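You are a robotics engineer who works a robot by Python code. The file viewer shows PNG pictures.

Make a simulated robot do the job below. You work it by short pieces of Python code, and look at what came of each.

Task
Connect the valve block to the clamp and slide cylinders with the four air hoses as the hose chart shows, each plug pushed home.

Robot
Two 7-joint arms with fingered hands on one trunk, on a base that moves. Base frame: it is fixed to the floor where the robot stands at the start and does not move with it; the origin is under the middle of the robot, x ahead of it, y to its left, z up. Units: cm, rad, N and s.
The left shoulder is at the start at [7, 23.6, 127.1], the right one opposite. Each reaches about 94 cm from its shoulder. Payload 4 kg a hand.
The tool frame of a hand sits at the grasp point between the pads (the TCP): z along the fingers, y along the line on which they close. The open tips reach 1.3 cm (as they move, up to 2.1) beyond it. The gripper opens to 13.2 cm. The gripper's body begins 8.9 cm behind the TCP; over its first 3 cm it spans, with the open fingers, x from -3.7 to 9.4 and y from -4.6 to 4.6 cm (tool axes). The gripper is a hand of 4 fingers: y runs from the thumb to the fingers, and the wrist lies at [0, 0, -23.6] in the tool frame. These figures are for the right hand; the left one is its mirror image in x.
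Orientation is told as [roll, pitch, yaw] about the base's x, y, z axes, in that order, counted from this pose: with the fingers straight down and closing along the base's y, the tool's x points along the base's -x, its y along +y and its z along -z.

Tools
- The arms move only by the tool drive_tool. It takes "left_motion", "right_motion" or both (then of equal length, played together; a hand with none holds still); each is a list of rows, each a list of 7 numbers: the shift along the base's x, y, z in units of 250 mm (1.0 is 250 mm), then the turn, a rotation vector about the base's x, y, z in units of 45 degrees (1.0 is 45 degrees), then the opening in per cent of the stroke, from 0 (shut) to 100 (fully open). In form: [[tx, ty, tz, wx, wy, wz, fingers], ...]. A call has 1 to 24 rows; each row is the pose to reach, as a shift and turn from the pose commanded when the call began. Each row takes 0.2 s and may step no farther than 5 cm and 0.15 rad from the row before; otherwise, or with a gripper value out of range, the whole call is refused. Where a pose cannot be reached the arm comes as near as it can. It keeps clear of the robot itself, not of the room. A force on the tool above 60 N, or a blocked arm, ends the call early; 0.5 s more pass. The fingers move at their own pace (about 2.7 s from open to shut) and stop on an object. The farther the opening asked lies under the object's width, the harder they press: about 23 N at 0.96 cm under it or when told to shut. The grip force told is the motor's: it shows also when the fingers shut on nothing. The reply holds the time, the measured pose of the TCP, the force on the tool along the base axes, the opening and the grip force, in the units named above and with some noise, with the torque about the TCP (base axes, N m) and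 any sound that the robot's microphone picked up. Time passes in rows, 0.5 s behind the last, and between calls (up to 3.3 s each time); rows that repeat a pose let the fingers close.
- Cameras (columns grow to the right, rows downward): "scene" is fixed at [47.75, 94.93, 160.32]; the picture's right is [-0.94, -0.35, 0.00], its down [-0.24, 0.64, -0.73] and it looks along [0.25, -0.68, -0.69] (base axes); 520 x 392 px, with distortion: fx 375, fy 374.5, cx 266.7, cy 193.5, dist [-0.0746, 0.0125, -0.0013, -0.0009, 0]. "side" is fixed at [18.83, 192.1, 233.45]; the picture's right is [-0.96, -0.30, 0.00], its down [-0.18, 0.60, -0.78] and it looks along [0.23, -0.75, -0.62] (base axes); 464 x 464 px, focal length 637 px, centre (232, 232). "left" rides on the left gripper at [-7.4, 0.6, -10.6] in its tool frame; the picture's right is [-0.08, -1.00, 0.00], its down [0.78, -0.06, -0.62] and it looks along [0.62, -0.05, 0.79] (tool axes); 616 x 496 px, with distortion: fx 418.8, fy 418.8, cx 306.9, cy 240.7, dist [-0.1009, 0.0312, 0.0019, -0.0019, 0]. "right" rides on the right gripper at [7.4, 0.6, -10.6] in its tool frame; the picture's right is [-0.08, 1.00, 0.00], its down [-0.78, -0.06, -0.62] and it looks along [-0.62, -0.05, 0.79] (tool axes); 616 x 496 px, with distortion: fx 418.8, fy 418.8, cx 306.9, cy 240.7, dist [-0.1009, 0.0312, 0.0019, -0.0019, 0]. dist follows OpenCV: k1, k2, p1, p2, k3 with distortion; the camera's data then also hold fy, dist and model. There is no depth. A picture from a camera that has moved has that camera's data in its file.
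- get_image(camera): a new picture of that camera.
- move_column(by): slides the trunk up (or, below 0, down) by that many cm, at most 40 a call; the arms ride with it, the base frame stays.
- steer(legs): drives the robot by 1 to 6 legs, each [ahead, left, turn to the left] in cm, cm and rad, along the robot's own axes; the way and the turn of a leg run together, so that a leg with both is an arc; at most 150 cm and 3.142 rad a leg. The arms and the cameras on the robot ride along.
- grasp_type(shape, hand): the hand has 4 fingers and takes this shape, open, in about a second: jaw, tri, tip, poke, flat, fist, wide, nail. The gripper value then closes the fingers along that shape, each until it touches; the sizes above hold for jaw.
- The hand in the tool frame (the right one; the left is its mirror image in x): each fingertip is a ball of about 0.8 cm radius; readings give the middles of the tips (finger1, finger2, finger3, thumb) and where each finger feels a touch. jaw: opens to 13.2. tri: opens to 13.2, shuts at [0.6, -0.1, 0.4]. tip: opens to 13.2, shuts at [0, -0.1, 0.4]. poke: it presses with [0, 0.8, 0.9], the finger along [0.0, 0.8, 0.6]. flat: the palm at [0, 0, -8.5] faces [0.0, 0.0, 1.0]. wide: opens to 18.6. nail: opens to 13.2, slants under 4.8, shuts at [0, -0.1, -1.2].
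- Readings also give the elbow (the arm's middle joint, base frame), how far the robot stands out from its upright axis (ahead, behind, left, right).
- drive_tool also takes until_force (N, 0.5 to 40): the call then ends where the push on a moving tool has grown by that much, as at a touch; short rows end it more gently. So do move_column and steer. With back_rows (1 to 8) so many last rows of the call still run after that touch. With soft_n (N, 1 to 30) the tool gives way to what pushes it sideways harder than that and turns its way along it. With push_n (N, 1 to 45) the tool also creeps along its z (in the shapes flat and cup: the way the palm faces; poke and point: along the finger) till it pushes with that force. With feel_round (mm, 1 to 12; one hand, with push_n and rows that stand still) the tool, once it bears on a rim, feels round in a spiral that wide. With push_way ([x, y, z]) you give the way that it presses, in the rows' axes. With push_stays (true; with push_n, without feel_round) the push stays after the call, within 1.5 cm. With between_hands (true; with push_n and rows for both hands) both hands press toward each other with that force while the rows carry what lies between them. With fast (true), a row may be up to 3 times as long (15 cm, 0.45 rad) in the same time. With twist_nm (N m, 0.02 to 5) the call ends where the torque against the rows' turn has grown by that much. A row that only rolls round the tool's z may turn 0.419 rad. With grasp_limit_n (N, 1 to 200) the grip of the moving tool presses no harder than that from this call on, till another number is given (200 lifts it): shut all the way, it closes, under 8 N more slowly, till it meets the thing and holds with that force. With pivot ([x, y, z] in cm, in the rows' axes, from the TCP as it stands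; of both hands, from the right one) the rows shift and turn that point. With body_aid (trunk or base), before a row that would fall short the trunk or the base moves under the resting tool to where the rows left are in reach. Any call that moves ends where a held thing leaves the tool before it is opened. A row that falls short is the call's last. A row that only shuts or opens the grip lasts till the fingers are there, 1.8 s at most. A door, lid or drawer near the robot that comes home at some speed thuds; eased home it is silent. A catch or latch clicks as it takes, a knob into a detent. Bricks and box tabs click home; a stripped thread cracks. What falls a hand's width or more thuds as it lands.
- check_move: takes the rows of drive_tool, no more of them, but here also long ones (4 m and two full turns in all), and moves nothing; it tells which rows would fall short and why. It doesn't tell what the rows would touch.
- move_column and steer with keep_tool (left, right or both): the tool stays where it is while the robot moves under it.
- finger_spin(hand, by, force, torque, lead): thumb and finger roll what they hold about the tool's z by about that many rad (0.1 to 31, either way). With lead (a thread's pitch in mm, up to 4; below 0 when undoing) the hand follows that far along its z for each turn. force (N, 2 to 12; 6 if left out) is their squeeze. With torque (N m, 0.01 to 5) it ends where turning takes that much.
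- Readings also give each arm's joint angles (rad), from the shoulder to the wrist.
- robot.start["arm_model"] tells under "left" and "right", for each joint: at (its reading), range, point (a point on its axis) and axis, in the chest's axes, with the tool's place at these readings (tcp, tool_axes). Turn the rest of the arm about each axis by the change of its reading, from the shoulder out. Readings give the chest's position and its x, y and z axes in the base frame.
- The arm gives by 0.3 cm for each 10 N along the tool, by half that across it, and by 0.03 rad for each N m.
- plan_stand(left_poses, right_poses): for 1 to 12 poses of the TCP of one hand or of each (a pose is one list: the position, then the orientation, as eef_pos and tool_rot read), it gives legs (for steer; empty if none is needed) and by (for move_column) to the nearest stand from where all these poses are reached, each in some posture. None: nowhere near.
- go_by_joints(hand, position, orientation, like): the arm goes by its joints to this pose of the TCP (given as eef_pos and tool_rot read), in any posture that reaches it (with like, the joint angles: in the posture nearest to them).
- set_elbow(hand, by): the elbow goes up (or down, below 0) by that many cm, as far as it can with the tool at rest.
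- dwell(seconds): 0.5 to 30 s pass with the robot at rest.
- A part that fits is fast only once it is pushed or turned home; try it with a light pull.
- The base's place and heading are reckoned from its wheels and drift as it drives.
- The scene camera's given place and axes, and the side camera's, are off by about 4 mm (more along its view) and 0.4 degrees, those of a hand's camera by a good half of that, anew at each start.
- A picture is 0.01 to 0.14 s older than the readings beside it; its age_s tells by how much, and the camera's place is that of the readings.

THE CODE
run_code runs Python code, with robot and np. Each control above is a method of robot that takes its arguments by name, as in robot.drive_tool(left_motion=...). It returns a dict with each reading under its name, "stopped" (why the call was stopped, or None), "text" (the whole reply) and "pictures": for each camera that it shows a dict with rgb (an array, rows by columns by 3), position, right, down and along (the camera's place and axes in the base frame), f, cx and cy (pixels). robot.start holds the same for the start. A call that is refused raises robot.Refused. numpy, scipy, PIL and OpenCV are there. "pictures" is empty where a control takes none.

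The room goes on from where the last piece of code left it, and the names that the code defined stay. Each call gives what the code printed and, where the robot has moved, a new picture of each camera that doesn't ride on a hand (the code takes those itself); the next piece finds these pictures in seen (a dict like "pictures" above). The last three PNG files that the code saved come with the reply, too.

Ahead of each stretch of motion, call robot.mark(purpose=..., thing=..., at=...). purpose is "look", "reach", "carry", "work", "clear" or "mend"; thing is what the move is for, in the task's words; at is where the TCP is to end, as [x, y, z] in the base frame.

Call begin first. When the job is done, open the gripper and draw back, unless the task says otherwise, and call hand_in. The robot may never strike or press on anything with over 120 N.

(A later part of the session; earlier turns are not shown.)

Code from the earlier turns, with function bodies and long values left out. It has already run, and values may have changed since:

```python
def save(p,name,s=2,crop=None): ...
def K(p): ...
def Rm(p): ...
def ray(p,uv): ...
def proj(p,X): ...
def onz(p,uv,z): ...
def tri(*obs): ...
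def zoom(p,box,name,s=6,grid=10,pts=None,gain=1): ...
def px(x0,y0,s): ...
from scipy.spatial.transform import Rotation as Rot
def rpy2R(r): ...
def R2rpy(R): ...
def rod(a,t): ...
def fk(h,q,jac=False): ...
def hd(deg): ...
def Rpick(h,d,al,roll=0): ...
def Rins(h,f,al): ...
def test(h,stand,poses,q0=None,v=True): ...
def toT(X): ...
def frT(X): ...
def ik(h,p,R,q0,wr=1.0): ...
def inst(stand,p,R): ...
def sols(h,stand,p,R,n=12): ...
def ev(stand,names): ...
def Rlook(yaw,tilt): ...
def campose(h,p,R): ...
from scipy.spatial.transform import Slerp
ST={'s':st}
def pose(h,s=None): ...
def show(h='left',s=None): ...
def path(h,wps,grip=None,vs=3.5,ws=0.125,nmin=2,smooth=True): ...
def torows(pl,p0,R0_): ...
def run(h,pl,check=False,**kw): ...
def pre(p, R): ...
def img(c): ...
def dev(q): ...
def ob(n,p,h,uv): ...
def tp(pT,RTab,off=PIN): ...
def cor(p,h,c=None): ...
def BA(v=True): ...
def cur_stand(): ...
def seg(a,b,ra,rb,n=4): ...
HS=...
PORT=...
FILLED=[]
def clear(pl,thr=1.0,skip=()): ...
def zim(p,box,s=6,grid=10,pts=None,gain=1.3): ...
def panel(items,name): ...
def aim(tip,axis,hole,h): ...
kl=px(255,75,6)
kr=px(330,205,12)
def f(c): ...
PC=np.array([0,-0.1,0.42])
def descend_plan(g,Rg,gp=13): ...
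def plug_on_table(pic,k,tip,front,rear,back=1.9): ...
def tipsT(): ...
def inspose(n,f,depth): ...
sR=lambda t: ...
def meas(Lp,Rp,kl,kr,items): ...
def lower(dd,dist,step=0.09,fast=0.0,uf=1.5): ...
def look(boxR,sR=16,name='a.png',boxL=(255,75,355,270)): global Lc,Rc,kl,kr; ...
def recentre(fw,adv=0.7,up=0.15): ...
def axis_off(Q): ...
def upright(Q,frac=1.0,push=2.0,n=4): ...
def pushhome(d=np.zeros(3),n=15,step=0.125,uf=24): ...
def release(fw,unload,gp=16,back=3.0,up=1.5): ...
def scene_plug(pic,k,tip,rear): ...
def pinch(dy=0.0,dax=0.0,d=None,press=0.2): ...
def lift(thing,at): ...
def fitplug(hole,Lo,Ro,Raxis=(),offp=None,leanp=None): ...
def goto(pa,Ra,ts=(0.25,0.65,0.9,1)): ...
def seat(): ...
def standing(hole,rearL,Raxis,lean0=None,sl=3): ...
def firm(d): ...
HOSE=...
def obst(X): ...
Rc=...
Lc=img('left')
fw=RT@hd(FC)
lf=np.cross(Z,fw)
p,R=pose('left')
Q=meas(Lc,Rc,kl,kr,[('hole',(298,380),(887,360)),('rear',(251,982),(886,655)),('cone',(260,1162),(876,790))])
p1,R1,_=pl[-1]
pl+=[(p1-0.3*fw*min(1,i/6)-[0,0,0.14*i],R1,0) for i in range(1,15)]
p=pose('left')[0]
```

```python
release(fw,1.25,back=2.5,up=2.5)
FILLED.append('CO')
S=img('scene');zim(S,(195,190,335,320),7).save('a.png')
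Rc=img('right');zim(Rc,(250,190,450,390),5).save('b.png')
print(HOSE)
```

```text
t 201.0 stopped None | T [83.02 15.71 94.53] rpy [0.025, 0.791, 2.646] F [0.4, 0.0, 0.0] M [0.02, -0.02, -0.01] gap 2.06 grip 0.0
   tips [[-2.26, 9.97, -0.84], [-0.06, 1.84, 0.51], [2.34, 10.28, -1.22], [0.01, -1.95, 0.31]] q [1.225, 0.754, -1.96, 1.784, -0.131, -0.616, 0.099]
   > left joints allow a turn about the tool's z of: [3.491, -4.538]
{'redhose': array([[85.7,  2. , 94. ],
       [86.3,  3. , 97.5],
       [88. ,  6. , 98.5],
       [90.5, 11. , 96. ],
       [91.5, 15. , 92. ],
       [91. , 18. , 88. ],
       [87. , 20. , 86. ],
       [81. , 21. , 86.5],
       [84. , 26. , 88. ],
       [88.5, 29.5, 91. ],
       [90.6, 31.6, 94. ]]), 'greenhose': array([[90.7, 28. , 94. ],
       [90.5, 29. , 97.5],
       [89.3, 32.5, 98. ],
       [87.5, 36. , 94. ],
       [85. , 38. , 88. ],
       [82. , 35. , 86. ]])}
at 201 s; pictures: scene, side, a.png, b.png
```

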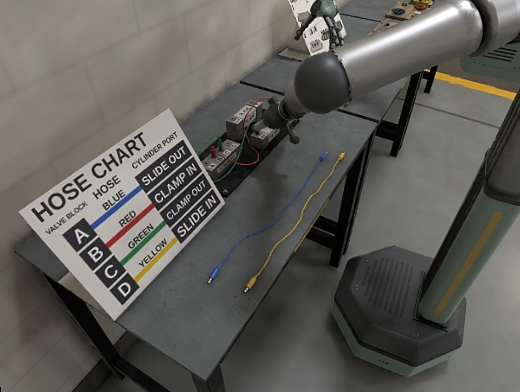

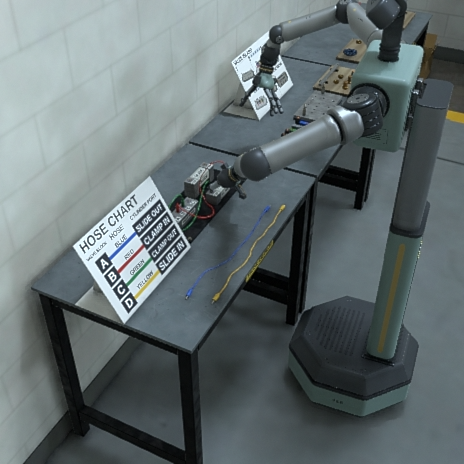

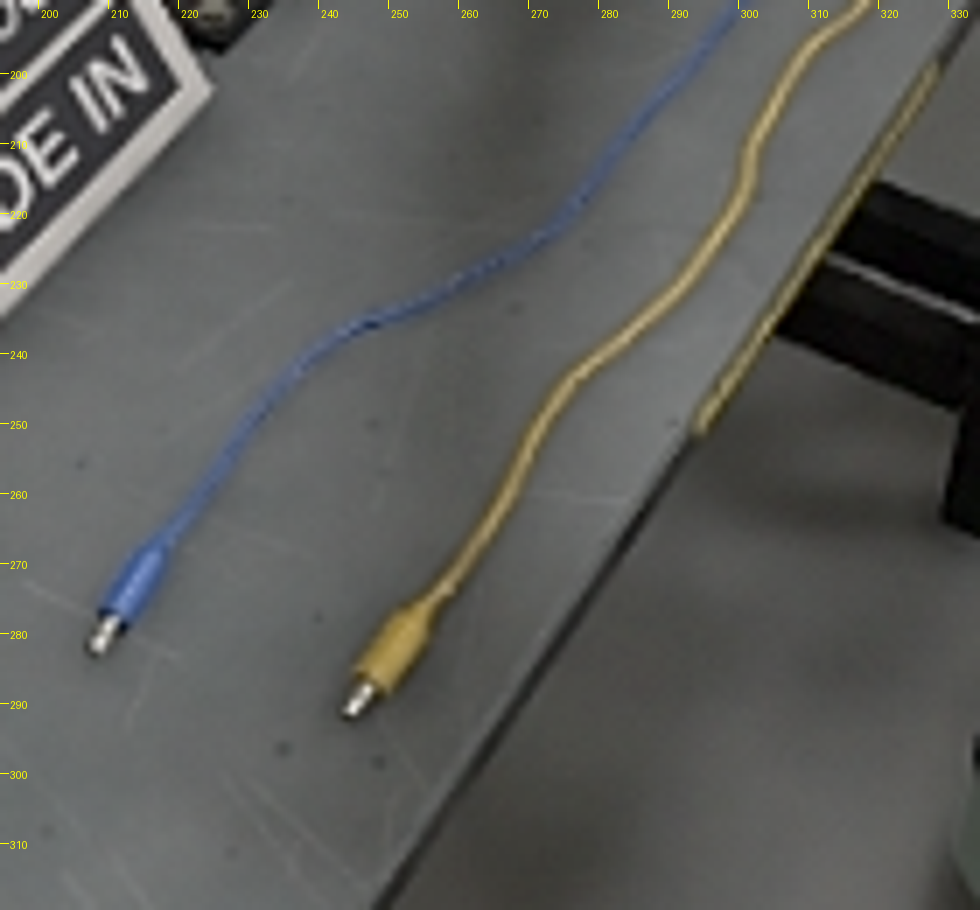

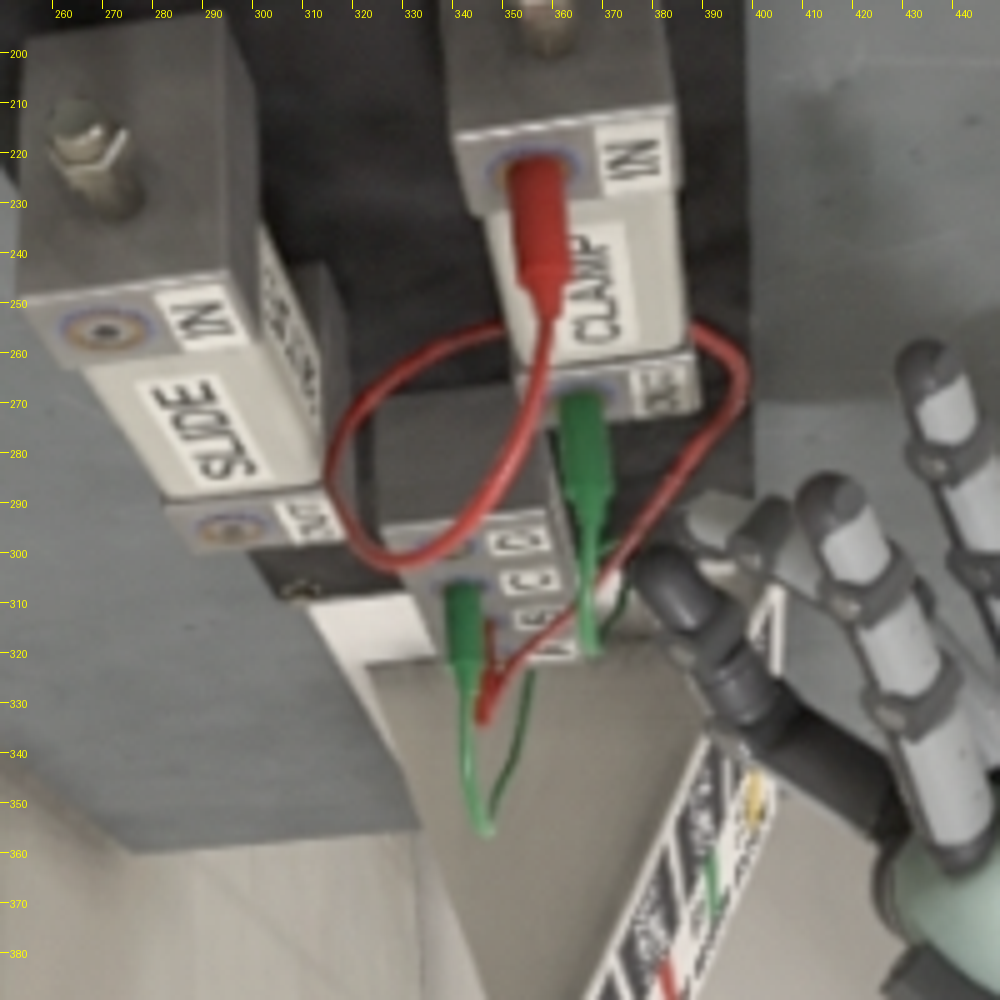

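```python
print({k:[(np.round(c,1).tolist(),r) for c,r in v] for k,v in HS.items()})
HOSE['greenhose']=np.vstack([HOSE['greenhose'],[[83,30,87],[84,24,92],[85,19,97.5],[85.6,15.5,97.5],[85.7,14.4,94.5]]])
for n in 'AD':
  for f in (0,10,20,30,40,50,60,70,80,90):
    print(n,f,end=' ');clear([inspose(n,f,1.3)+(0,),inspose(n,f,0.3)+(0,)],0.8)
```

```text
{'finger': [([0.0, 1.2, 0.5], np.float64(0.85)), ([0.0, 2.0, -0.4], np.float64(0.9750000000000001)), ([0.0, 2.9, -1.3], np.float64(1.1)), ([0.0, 2.9, -1.3], np.float64(1.1)), ([0.0, 3.3, -2.4], np.float64(1.1333333333333333)), ([0.0, 3.7, -3.6], np.float64(1.1666666666666667)), ([0.0, 4.1, -4.7], np.float64(1.2)), ([0.0, 4.1, -4.7], np.float64(1.2)), ([0.0, 3.5, -6.2], np.float64(1.1666666666666667)), ([0.0, 2.8, -7.7], np.float64(1.1333333333333333)), ([0.0, 2.2, -9.2], np.float64(1.1))], 'thumb': [([0.0, -1.3, 0.4], np.float64(0.95)), ([0.0, -2.0, -0.5], np.float64(1.1)), ([0.0, -2.7, -1.5], np.float64(1.25)), ([0.0, -2.7, -1.5], np.float64(1.25)), ([0.0, -3.5, -2.4], np.float64(1.2833333333333334)), ([0.0, -4.3, -3.3], np.float64(1.3166666666666667)), ([0.0, -5.1, -4.2], np.float64(1.35)), ([0.0, -5.1, -4.2], np.float64(1.35)), ([0.0, -4.7, -5.9], np.float64(1.3333333333333335)), ([0.0, -4.2, -7.5], np.float64(1.3166666666666667)), ([0.0, -3.8, -9.2], np.float64(1.3))], 'palm': [([-0.9, -1.6, -11.5], 3.0), ([-0.9, -1.6, -15.0], 3.0), ([-0.9, 1.6, -11.5], 3.0), ([-0.9, 1.6, -15.0], 3.0), ([0.9, -1.6, -11.5], 3.0), ([0.9, -1.6, -15.0], 3.0), ([0.9, 1.6, -11.5], 3.0), ([0.9, 1.6, -15.0], 3.0), ([0.0, 0.0, -23.6], 5.5), ([0, 0, -19], 4.5)], 'cam': [([-7.6, 0.6, -10.9], 2.3), ([-6.5, 0.6, -15.0], 1.5)], 'idleC': [([-2.3, 10.2, -1.2], np.float64(0.85)), ([-2.3, 9.2, -2.1], np.float64(0.95)), ([-2.3, 8.3, -3.0], np.float64(1.05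)), ([-2.3, 8.3, -3.0], np.float64(1.05)), ([-2.3, 7.2, -4.2], np.float64(1.125)), ([-2.3, 6.0, -5.3], np.float64(1.2)), ([-2.3, 6.0, -5.3], np.float64(1.2)), ([-2.3, 4.7, -6.6], np.float64(1.1666666666666667)), ([-2.3, 3.3, -7.9], np.float64(1.1333333333333333)), ([-2.3, 2.0, -9.2], np.float64(1.1)), ([-2.3, 9.0, -0.3], 0.85)], 'idleN': [([2.3, 10.2, -1.2], np.float64(0.85)), ([2.3, 9.2, -2.1], np.float64(0.95)), ([2.3, 8.3, -3.0], np.float64(1.05)), ([2.3, 8.3, -3.0], np.float64(1.05)), ([2.3, 7.2, -4.2], np.float64(1.125)), ([2.3, 6.0, -5.3], np.float64(1.2)), ([2.3, 6.0, -5.3], np.float64(1.2)), ([2.3, 4.7, -6.6], np.float64(1.1666666666666667)), ([2.3, 3.3, -7.9], np.float64(1.1333333333333333)), ([2.3, 2.0, -9.2], np.float64(1.1)), ([2.3, 9.0, -0.3], 0.85)]}
A 0 clearance< 0.8 {('finger', 'plugB'): (-0.24, 0), ('finger', 'redhose'): (0.04, 0), ('thumb', 'chart'): (0.35, 1), ('idleC', 'valve'): (0.6, 0), ('idleN', 'plugC'): (0.7, 0), ('idleN', 'greenhose'): (-0.12, 0), ('finger', 'greenhose'): (0.75, 1)}
A 10 clearance< 0.8 {('finger', 'plugB'): (-0.7, 0), ('finger', 'redhose'): (-0.41, 0), ('finger', 'greenhose'): (0.7, 0), ('idleC', 'valve'): (0.6, 0), ('idleC', 'plugC'): (0.31, 0), ('idleN', 'greenhose'): (-0.42, 0), ('thumb', 'chart'): (0.7, 1), ('thumb', 'greenhose'): (0.63, 1)}
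A 20 clearance< 0.8 {('finger', 'plugB'): (-0.95, 0), ('finger', 'redhose'): (-0.59, 0), ('finger', 'greenhose'): (0.19, 0), ('thumb', 'greenhose'): (0.12, 1), ('idleC', 'valve'): (0.6, 0), ('idleC', 'plugC'): (0.14, 0), ('idleC', 'greenhose'): (0.73, 0), ('idleN', 'greenhose'): (-0.39, 0)}
A 30 clearance< 0.8 {('finger', 'plugB'): (-0.79, 0), ('finger', 'redhose'): (-0.62, 1), ('finger', 'greenhose'): (-0.41, 1), ('thumb', 'greenhose'): (-0.36, 1), ('idleC', 'plugC'): (-0.24, 0), ('idleC', 'greenhose'): (0.03, 0), ('idleN', 'greenhose'): (0.42, 0)}
A 40 clearance< 0.8 {('finger', 'plugB'): (-0.48, 1), ('finger', 'redhose'): (-0.33, 1), ('finger', 'greenhose'): (-0.92, 1), ('thumb', 'greenhose'): (-0.71, 1), ('idleC', 'plugC'): (-0.05, 0), ('idleC', 'greenhose'): (-0.28, 0)}
A 50 clearance< 0.8 {('finger', 'plugB'): (-0.1, 1), ('finger', 'redhose'): (0.18, 1), ('finger', 'greenhose'): (-0.92, 0), ('thumb', 'greenhose'): (-1.04, 0), ('idleC', 'plugC'): (0.44, 0), ('idleC', 'greenhose'): (-0.25, 0)}
A 60 clearance< 0.8 {('finger', 'plugB'): (0.38, 1), ('finger', 'greenhose'): (-0.17, 1), ('thumb', 'greenhose'): (-1.01, 0), ('cam', 'greenhose'): (0.25, 0), ('idleC', 'greenhose'): (0.12, 0), ('finger', 'redhose'): (0.74, 1)}
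A 70 clearance< 0.8 {('finger', 'greenhose'): (0.42, 0), ('thumb', 'greenhose'): (-0.64, 1), ('cam', 'greenhose'): (0.43, 1), ('idleC', 'greenhose'): (0.32, 0)}
A 80 clearance< 0.8 {('thumb', 'greenhose'): (-0.4, 0)}
A 90 clearance< 0.8 {('thumb', 'greenhose'): (-0.03, 0)}
D 0 clearance< 0.8 {('finger', 'greenhose'): (0.55, 1), ('thumb', 'plugC'): (-0.13, 0), ('thumb', 'greenhose'): (0.32, 0), ('idleC', 'plugCO'): (-0.45, 1), ('idleC', 'greenhose'): (-0.62, 0), ('idleN', 'redhose'): (0.52, 0)}
D 10 clearance< 0.8 {('finger', 'greenhose'): (0.5, 1), ('thumb', 'plugC'): (0.36, 0), ('idleC', 'redhose'): (0.43, 0), ('idleC', 'greenhose'): (-0.82, 1), ('idleC', 'plugCO'): (0.58, 1)}
D 20 clearance< 0.8 {('thumb', 'plugC'): (0.78, 0), ('palm', 'greenhose'): (0.76, 0), ('idleC', 'slide'): (-0.47, 0), ('idleC', 'redhose'): (-0.54, 0), ('idleC', 'greenhose'): (-1.16, 0)}
D 30 clearance< 0.8 {('palm', 'greenhose'): (0.47, 0), ('idleC', 'slide'): (-0.85, 0), ('idleC', 'redhose'): (-0.18, 1), ('idleC', 'greenhose'): (-0.56, 1)}
D 40 clearance< 0.8 {('palm', 'greenhose'): (0.38, 0), ('idleC', 'slide'): (-0.85, 0), ('idleC', 'greenhose'): (-0.13, 0)}
D 50 clearance< 0.8 {('palm', 'greenhose'): (0.5, 0), ('cam', 'greenhose'): (0.71, 0), ('idleC', 'slide'): (-0.85, 0), ('idleC', 'greenhose'): (0.66, 0)}
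D 60 clearance< 0.8 {('palm', 'greenhose'): (0.38, 0), ('cam', 'plugCO'): (0.69, 0), ('cam', 'greenhose'): (0.24, 0), ('idleC', 'slide'): (-0.72, 0)}
D 70 clearance< 0.8 {('thumb', 'greenhose'): (0.43, 1), ('palm', 'greenhose'): (0.52, 0), ('idleC', 'slide'): (0.32, 0)}
D 80 clearance< 0.8 {('thumb', 'greenhose'): (-0.19, 0), ('cam', 'redhose'): (-1.29, 1)}
D 90 clearance< 0.8 {('thumb', 'greenhose'): (-0.55, 1), ('cam', 'redhose'): (-1.59, 0)}
at 201 s; pictures: none, as the robot has not moved
```

```python
g,d=scene_plug(S,px(195,190,7),(98,648),(152,552))
g=g+[-0.9,-0.3,0]
Rg=Rpick('left',d,52,3)
ph,Rh=tp(g+[0,0,3.5],Rg,PC)
p0,R0=pose('left');sl=Slerp([0,1],Rot.from_matrix([R0,Rh]))
print(np.degrees(np.linalg.norm(Rot.from_matrix(Rh@R0.T).as_rotvec())),toT(Rot.from_matrix(Rh@R0.T).as_rotvec()))
pl=path('left',[(frT([76,18,98]),sR(0.05)),(frT([69,34,101]),sR(0.42)),(frT([66.5,55,97]),sR(0.9)),(ph,Rh)],grip=16,vs=3.6,ws=0.13)
print(len(pl));clear(pl,2.0);r=run('left',pl,check=True)
```

```text
[67.96 66.27 85.45] [68.64 62.2  85.45] 99.5 [68.51 63.01 86.1 ]
112.3063734018826 [ 1.34  1.15 -0.84]
19
clearance< 2.0 {}
every row is in reach
left fingertips at the last pose, as now bent (base frame): [[67.1, 50.9, 92.7], [75.2, 50.6, 89.6], [66.6, 47.8, 89.3], [79.0, 50.4, 89.5]]
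at 201 s; pictures: scene, side
```

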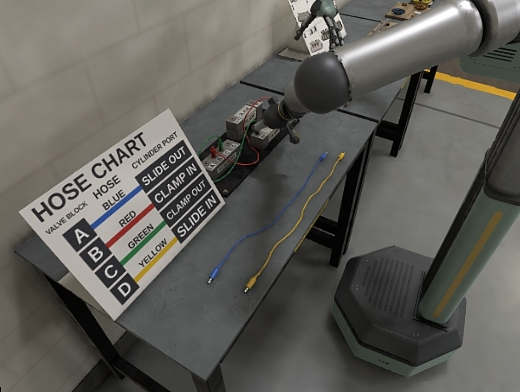

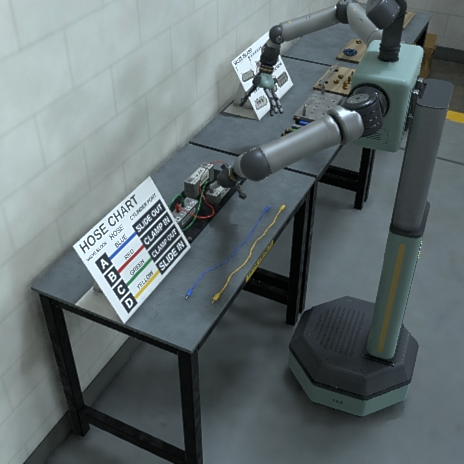

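```python
Rg=Rpick('left',d,52,5.5)
ph,Rh=tp(g+[0,0,3.5],Rg,PC)
p0,R0=pose('left');sl=Slerp([0,1],Rot.from_matrix([R0,Rh]))
pl=path('left',[(frT([76,18,98]),sR(0.05)),(frT([69,34,101]),sR(0.42)),(frT([66.5,55,97]),sR(0.9)),(ph,Rh)],grip=16,vs=3.6,ws=0.13)
robot.mark(purpose='reach',thing='blue hose plug',at=tp(g,Rg,PC)[0].tolist())
run('left',pl);show();tipsT()
Lp=img('left');zim(Lp,(0,0,616,496),2,grid=50).save('b.png');zim(Lp,(240,190,380,370),6).save('a.png')
S=img('scene');zim(S,(170,80,310,220),7).save('c.png')
```

```text
t 205.5 stopped None | T [67.71 62.32 89.91] rpy [0.154, -0.899, 1.448] F [-0.4, 0.2, -0.2] M [0.01, 0.0, 0.02] gap 2.06 grip 0.0
   tips [[-2.32, 9.87, -0.91], [-0.06, 1.84, 0.51], [2.34, 10.28, -1.22], [0.01, -1.95, 0.31]] q [1.307, 0.536, -2.37, 0.967, -1.297, -0.377, -0.846]
   > left joints allow a turn about the tool's z of: [2.094, -6.283]
[[58.13, 61.46, 93.23], [65.81, 62.45, 89.82], [57.91, 58.26, 89.81], [69.57, 62.87, 89.53]]
at 206 s; pictures: scene, side, b.png, a.png, c.png
```

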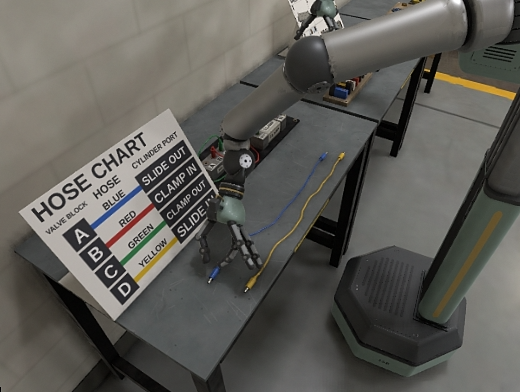

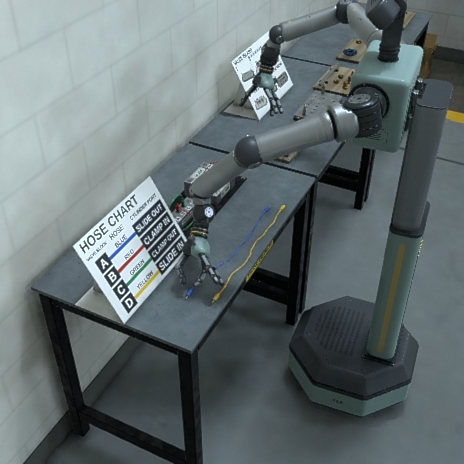

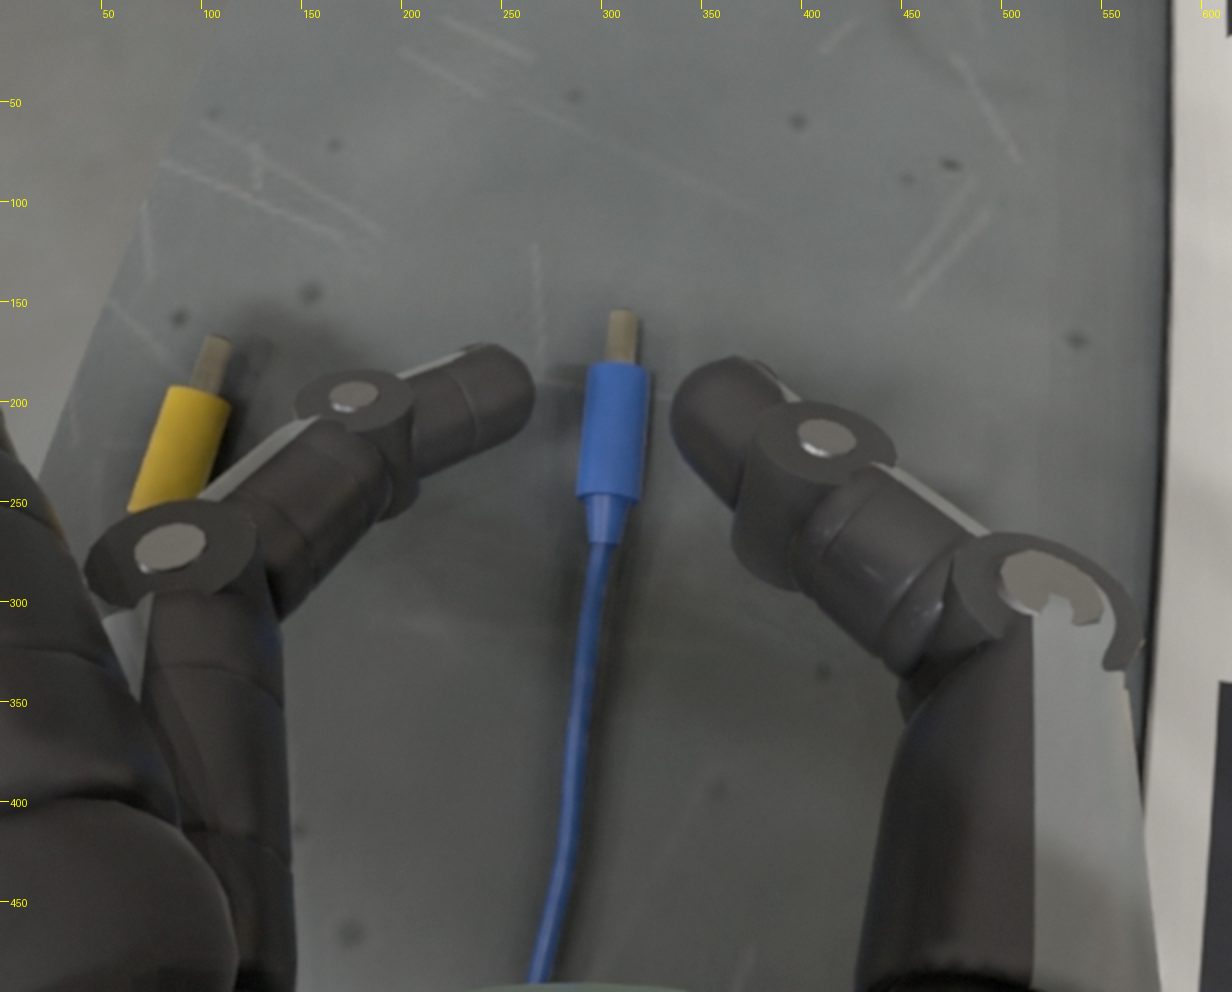

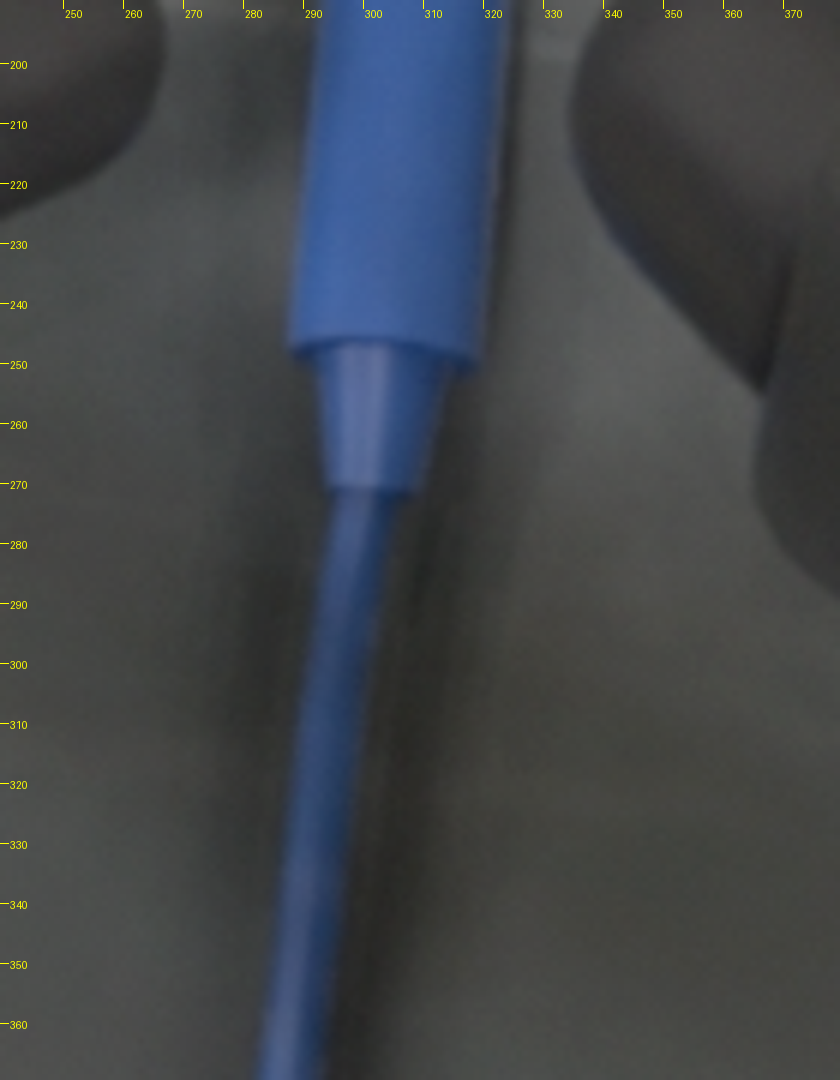

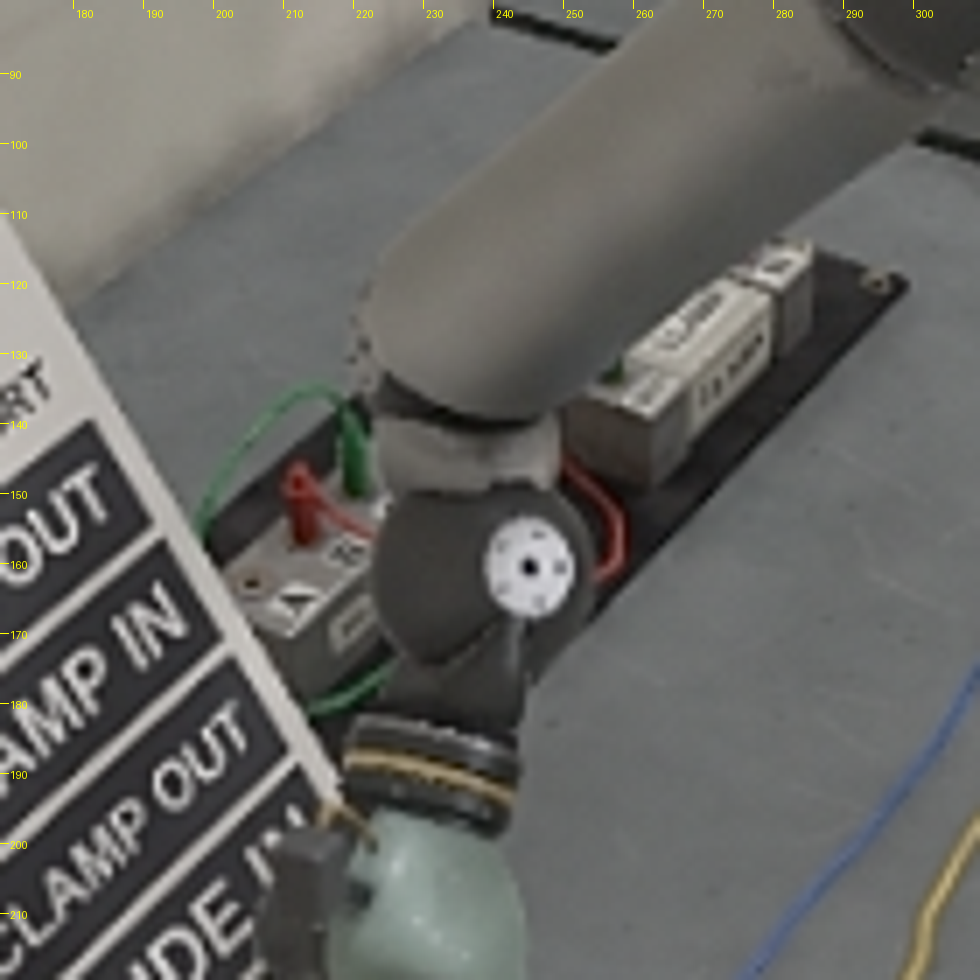

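```python
zim(Lp,(250,140,370,290),6).save('a.png')
k2=px(0,0,2)
g,d=plug_on_table(Lp,k2,(624,313),(619,367),(609,498),back=2.05)
gy,dy_=plug_on_table(Lp,k2,(219,341),(200,396),(163,520),back=2.05)
```

```text
tip [67.   66.33 85.45] front [67.15 65.1  85.45] rear [67.53 62.31 85.45] len 4.05 ang 97.5 g [67.44 63.03 86.1 ]
tip [58.38 64.07 85.45] front [58.38 62.77 85.45] rear [58.49 60.   85.45] len 4.07 ang 91.6 g [58.47 60.73 86.1 ]
at 206 s; pictures: a.png
```

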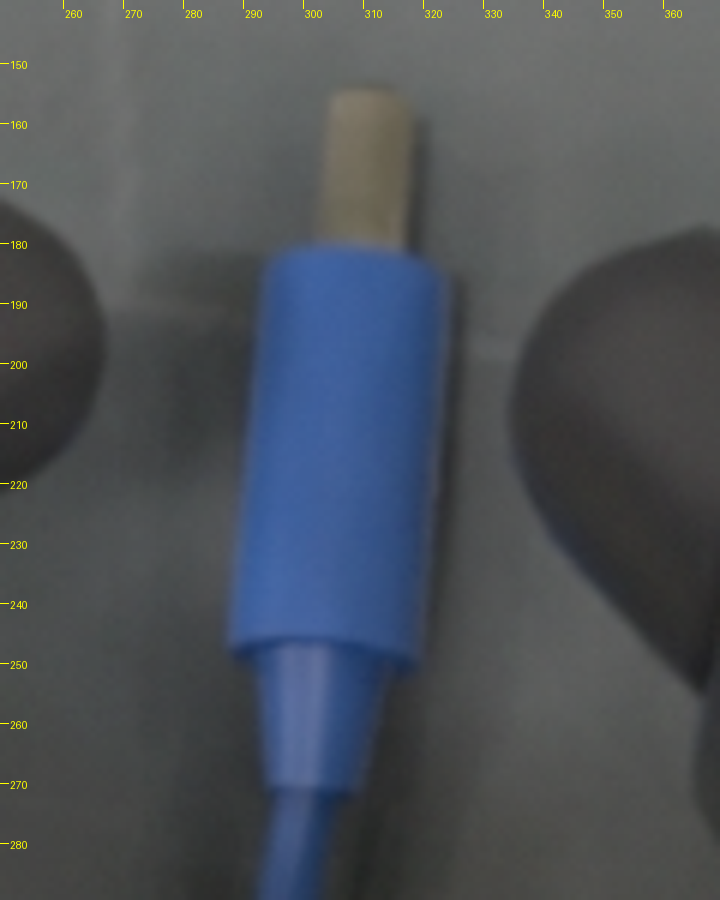

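```python
Rg=Rpick('left',hd(98),52,5.5)
run('left',descend_plan(g,Rg),until_force=4);show();tipsT()
Lp=img('left');zim(Lp,(200,100,420,300),5).save('a.png')
S=img('scene');zim(S,(190,220,290,310),9).save('b.png')
```

```text
t 208.2 stopped stopped in row 9 (left hand): the force on the tool changed by as much as was asked; the commanded pose now lies on the row's line, as far along as the tool got | T [67.37 62.69 86.56] rpy [0.16, -0.904, 1.419] F [-0.5, -0.4, 1.2] M [0.01, -0.02, -0.01] gap 1.73 grip 0.1
   tips [[-2.32, 9.87, -0.91], [-0.11, 1.6, 0.5], [2.29, 10.29, -1.3], [-0.02, -1.79, 0.22]] q [1.168, 0.534, -2.204, 0.826, -1.262, -0.499, -0.97]
   > left joints allow a turn about the tool's z of: [2.094, -6.283]
   > stopped in row 9 (left hand): the force on the tool changed by as much as was asked; the commanded pose now lies on the row's line, as far along as the tool got
[[57.78, 62.05, 89.91], [65.7, 62.92, 86.5], [57.47, 58.84, 86.57], [69.09, 63.12, 86.27]]
at 208 s; pictures: scene, side, a.png, b.png
```

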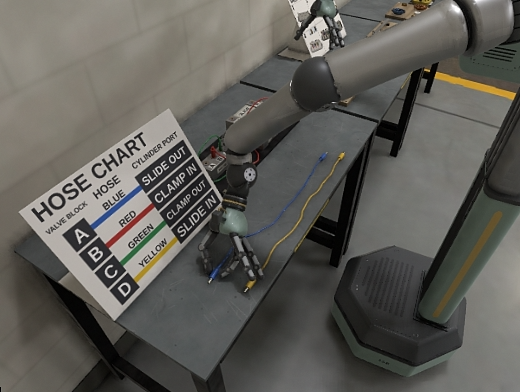

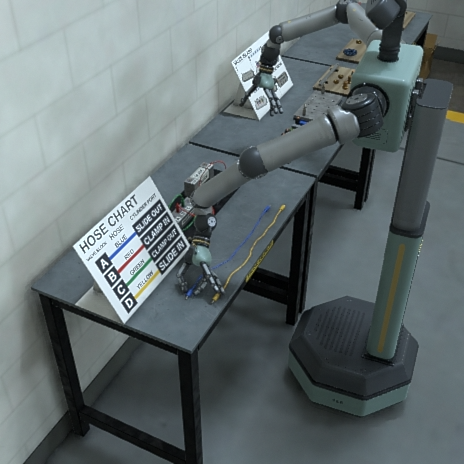

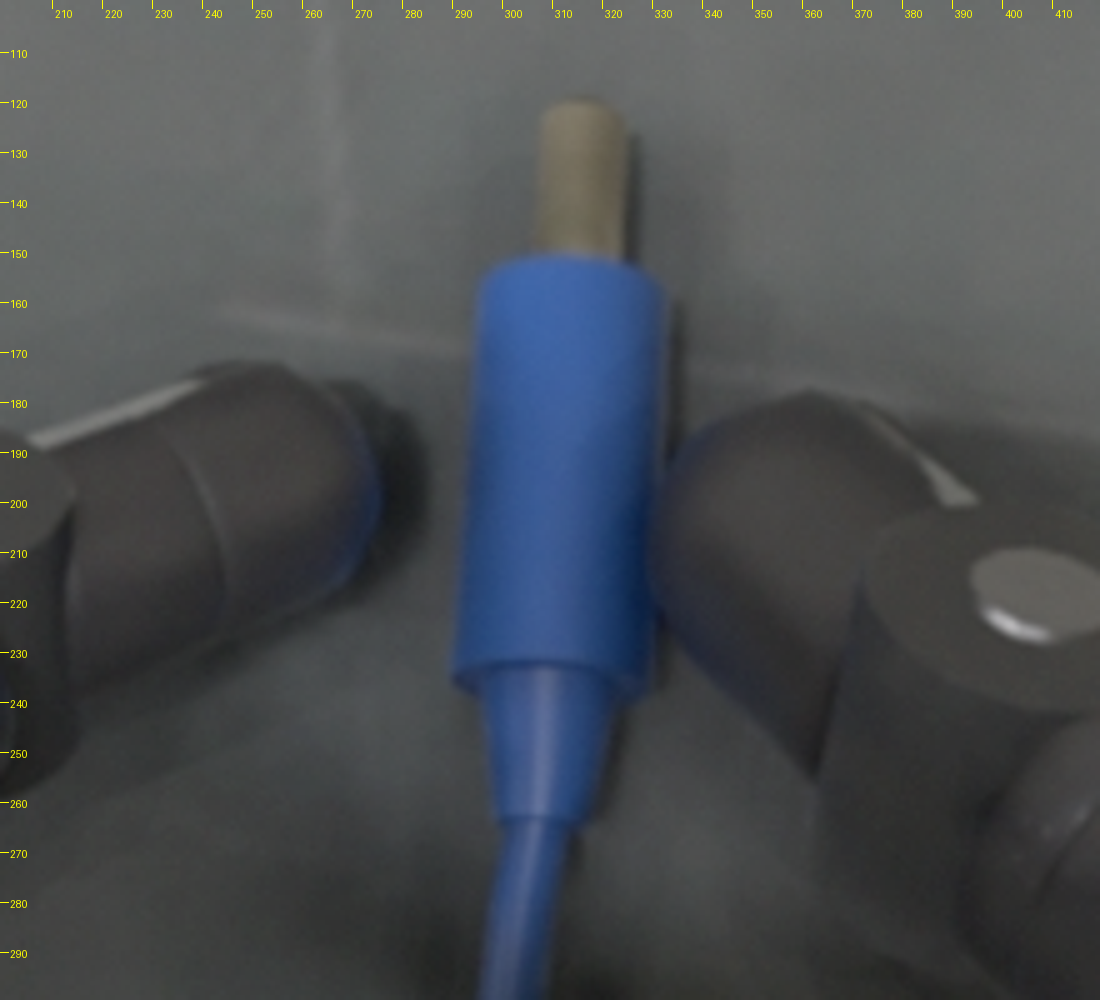

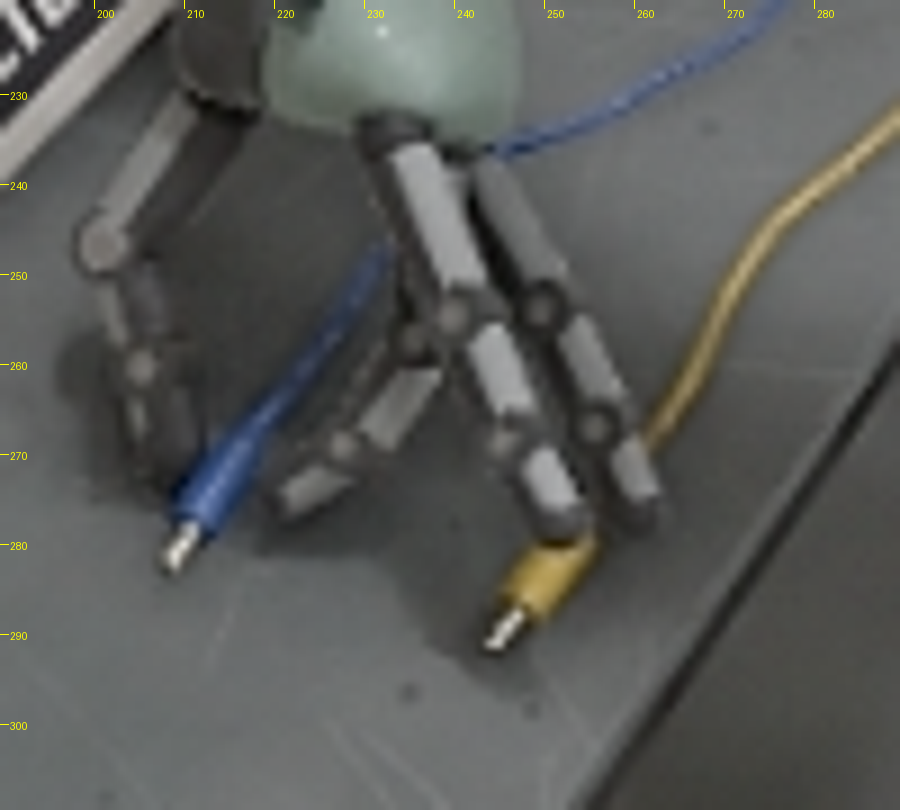

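```python
k=px(200,100,5)
g2,d2=plug_on_table(Lp,k,(585,108),(573,283),(546,684),back=2.05)
print(ST['s']['text'].split('left_joint')[0])
c=cor(Lp,'left');p,R=pose('left')
T=np.array(ST['s']['left_fingertips'])
for i in (1,3):
    X=p+R@T[i];uv=proj(c,X);print(toT(X),(np.array(uv)+.5-[200,100])*5)
```

```text
tip [66.94 66.36 85.45] front [67.1  65.03 85.45] rear [67.44 62.24 85.45] len 4.15 ang 96.8 g [67.35 62.97 86.1 ]
time_s: 208.2
left_eef_pos: [76.79, 50.71, 86.56]
left_tool_rot: [0.16, -0.904, 1.419]
left_ft_force: [-0.5, -0.4, 1.2]
left_wrist_torque: [0.01, -0.02, -0.01]
left_finger_gap: 1.73
left_gripper_force: 0.1
left_shape: tip
left_fingertips: [[-2.32, 9.87, -0.91], [-0.11, 1.6, 0.5], [2.29, 10.29, -1.3], [-0.02, -1.79, 0.22]]

[65.7  62.92 86.5 ] [279.94 485.17]
[69.09 63.12 86.27] [836.11 558.13]
at 208 s; pictures: none, as the robot has not moved
```

```python
pinch(dy=-0.15,press=0.28)
Lp=img('left');zim(Lp,(200,100,420,300),5).save('a.png')
S=img('scene');zim(S,(190,220,290,310),9).save('b.png')
```

```text
t 210.5 stopped None | T [67.38 62.55 86.45] rpy [0.161, -0.907, 1.419] F [1.2, 0.4, 4.3] M [0.0, 0.01, 0.01] gap 0.44 grip 5.1
   tips [[-2.3, 9.11, -0.27], [0.04, 1.13, 0.52], [2.17, 9.25, -0.4], [0.04, -1.33, 0.44]] q [1.164, 0.527, -2.204, 0.813, -1.258, -0.497, -0.976]
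   > left_mean force: [1.34, 0.3, 4.37]
   > left_touch: [-, [0.21, 0.57, 0.67], [2.38, 8.13, -0.68], [0.3, -0.81, 0.83]]
   > right_mean force: [-0.07, 0.23, -0.09]
   > left joints allow a turn about the tool's z of: [2.094, -6.283]
[[58.43, 62.48, 89.33], [66.18, 62.77, 86.21], [58.35, 59.61, 85.9], [68.62, 63.05, 86.02]]
at 211 s; pictures: scene, side, a.png, b.png
```

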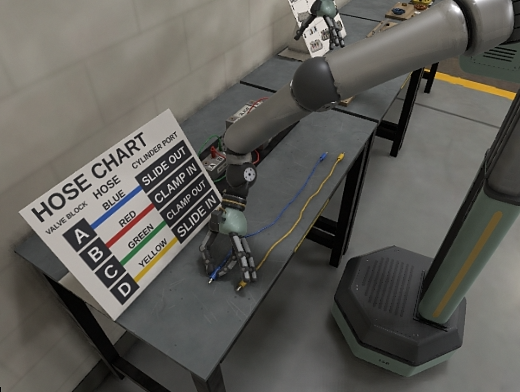

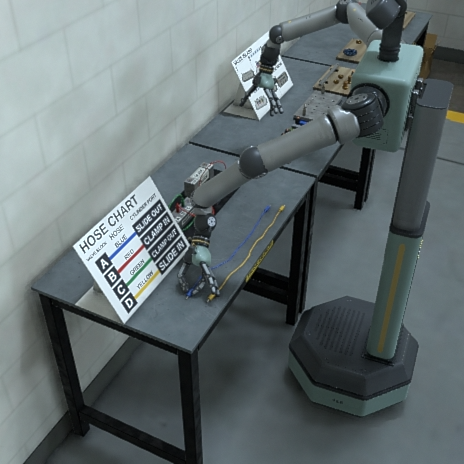

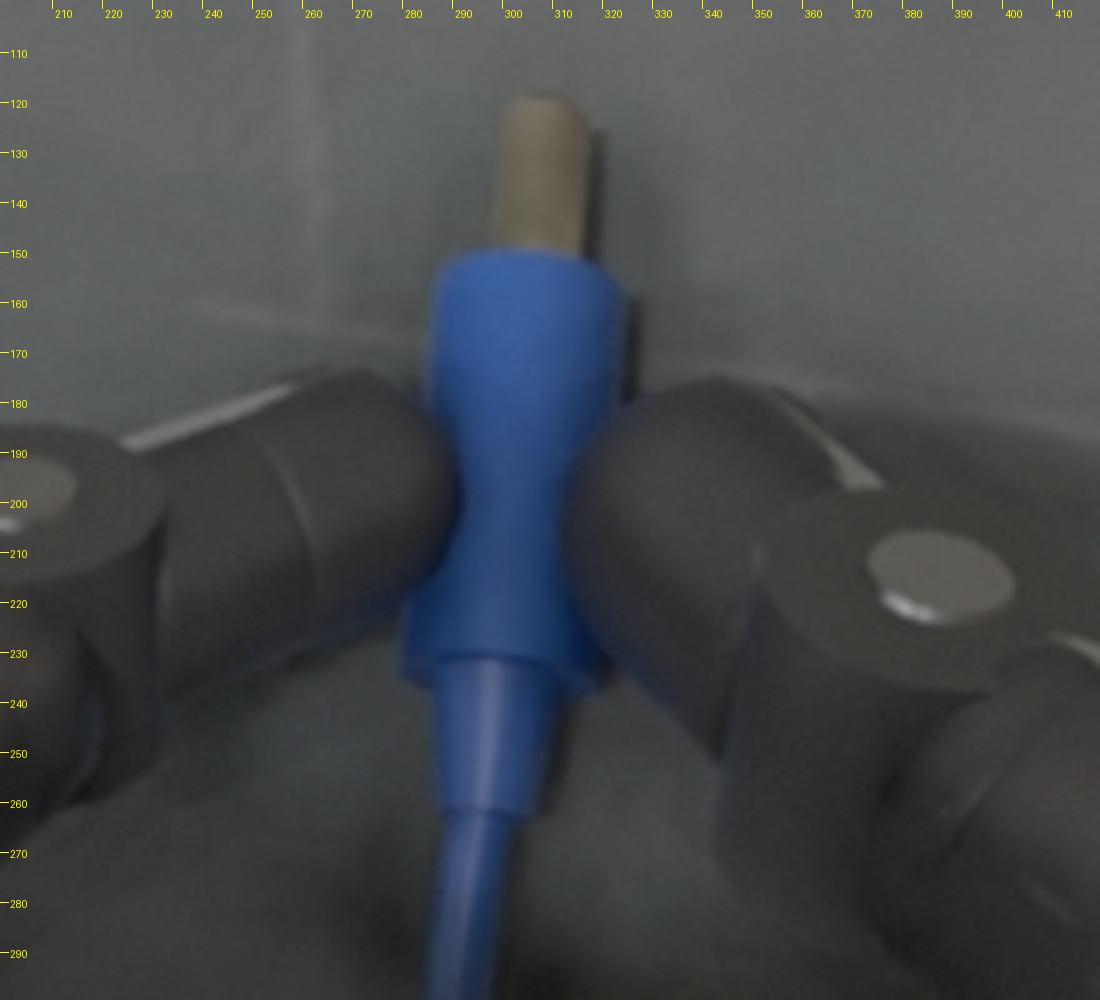

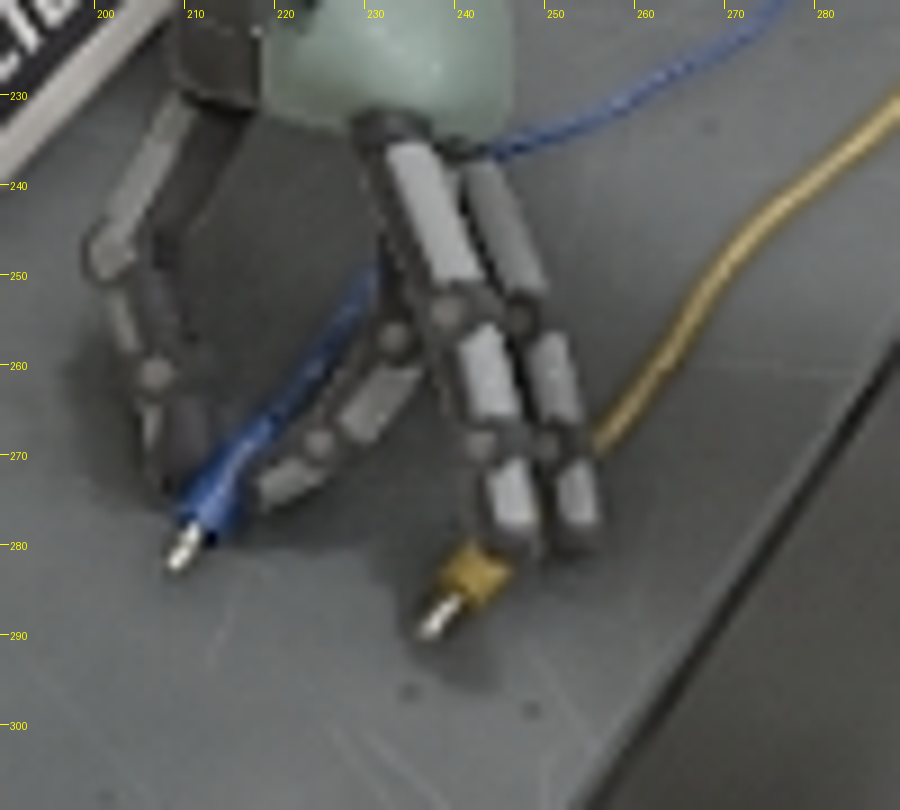

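```python
lift('blue hose plug to port A',PORT['A']+[0,0,3.5])
Lp=img('left');zim(Lp,(200,100,420,300),5).save('a.png')
S=img('scene');zim(S,(190,220,290,310),9).save('b.png')
```

```text
t 212.4 stopped None | T [67.43 62.63 88.87] rpy [0.16, -0.904, 1.418] F [0.1, -0.2, -0.3] M [-0.02, -0.04, 0.03] gap 0.47 grip 2.7
   tips [[-2.3, 8.91, -0.23], [0.05, 1.1, 0.56], [2.27, 9.02, -0.22], [0.04, -1.33, 0.44]] q [1.227, 0.585, -2.196, 0.93, -1.314, -0.525, -0.939]
   > left_touch: [-, [0.27, 0.56, 0.7], -, [0.24, -0.61, 0.56]]
   > left joints allow a turn about the tool's z of: [2.094, -6.283]
at 212 s; pictures: scene, side, a.png, b.png
```

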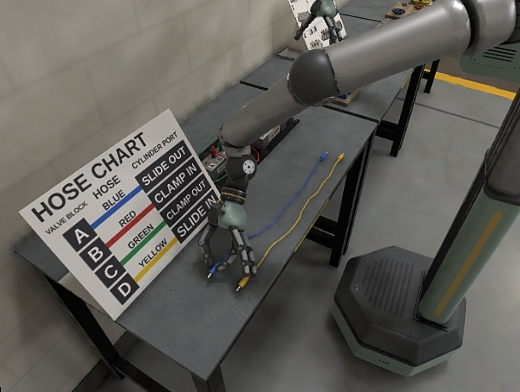

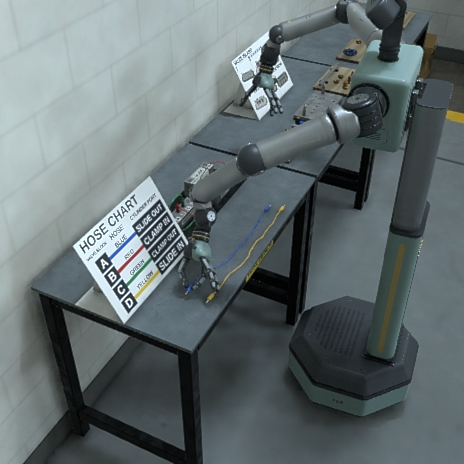

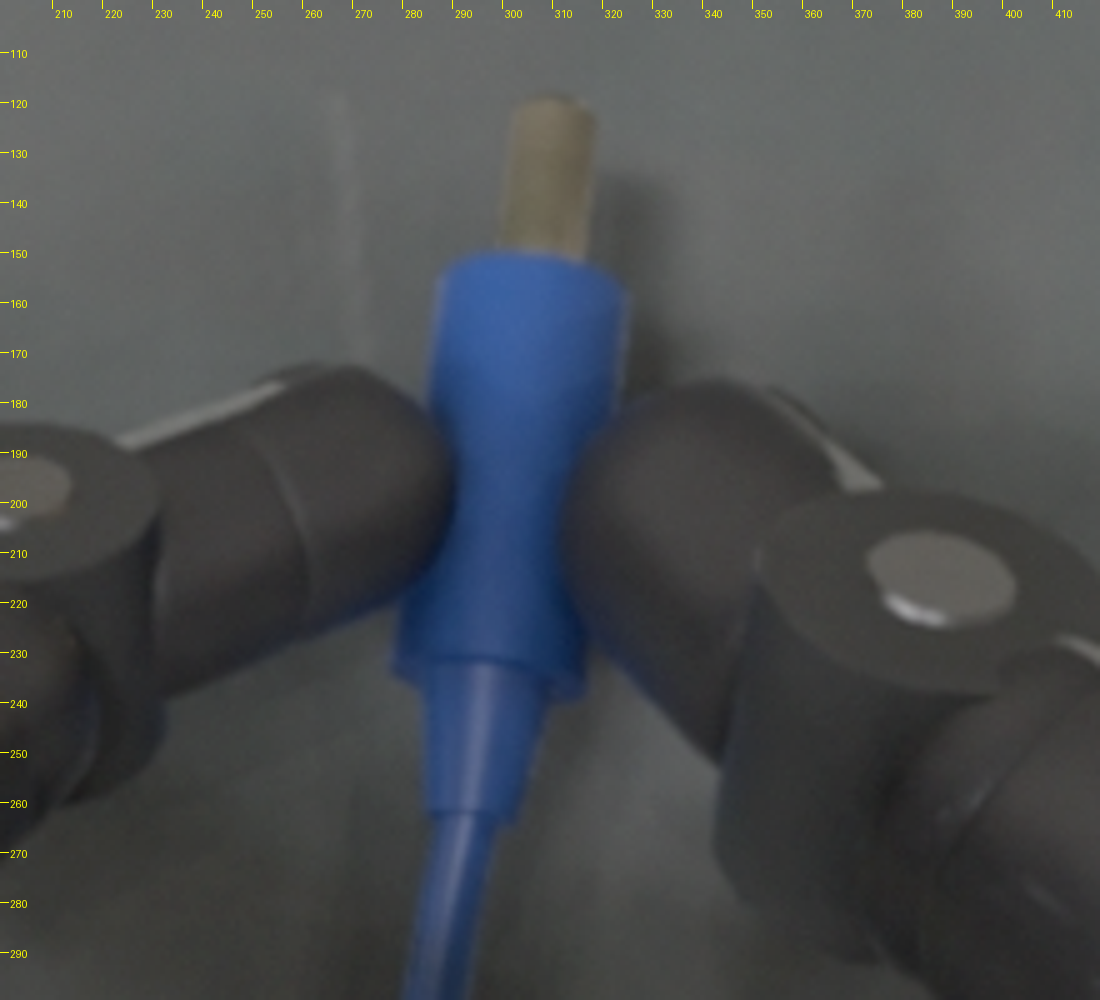

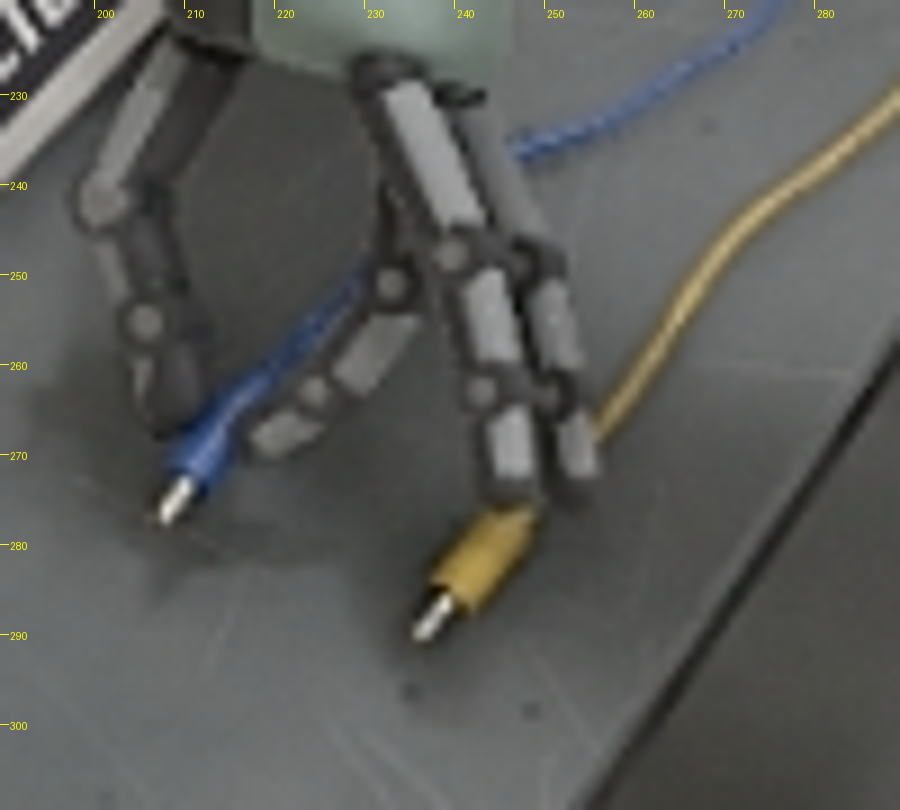

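```python
S=img('scene');Rc=img('right')
panel([(S,(185,120,265,200),8),(Rc,(320,290,390,370),8)],'a.png')
```

```text
offsets [   0  640 1200]
at 212 s; pictures: a.png
```

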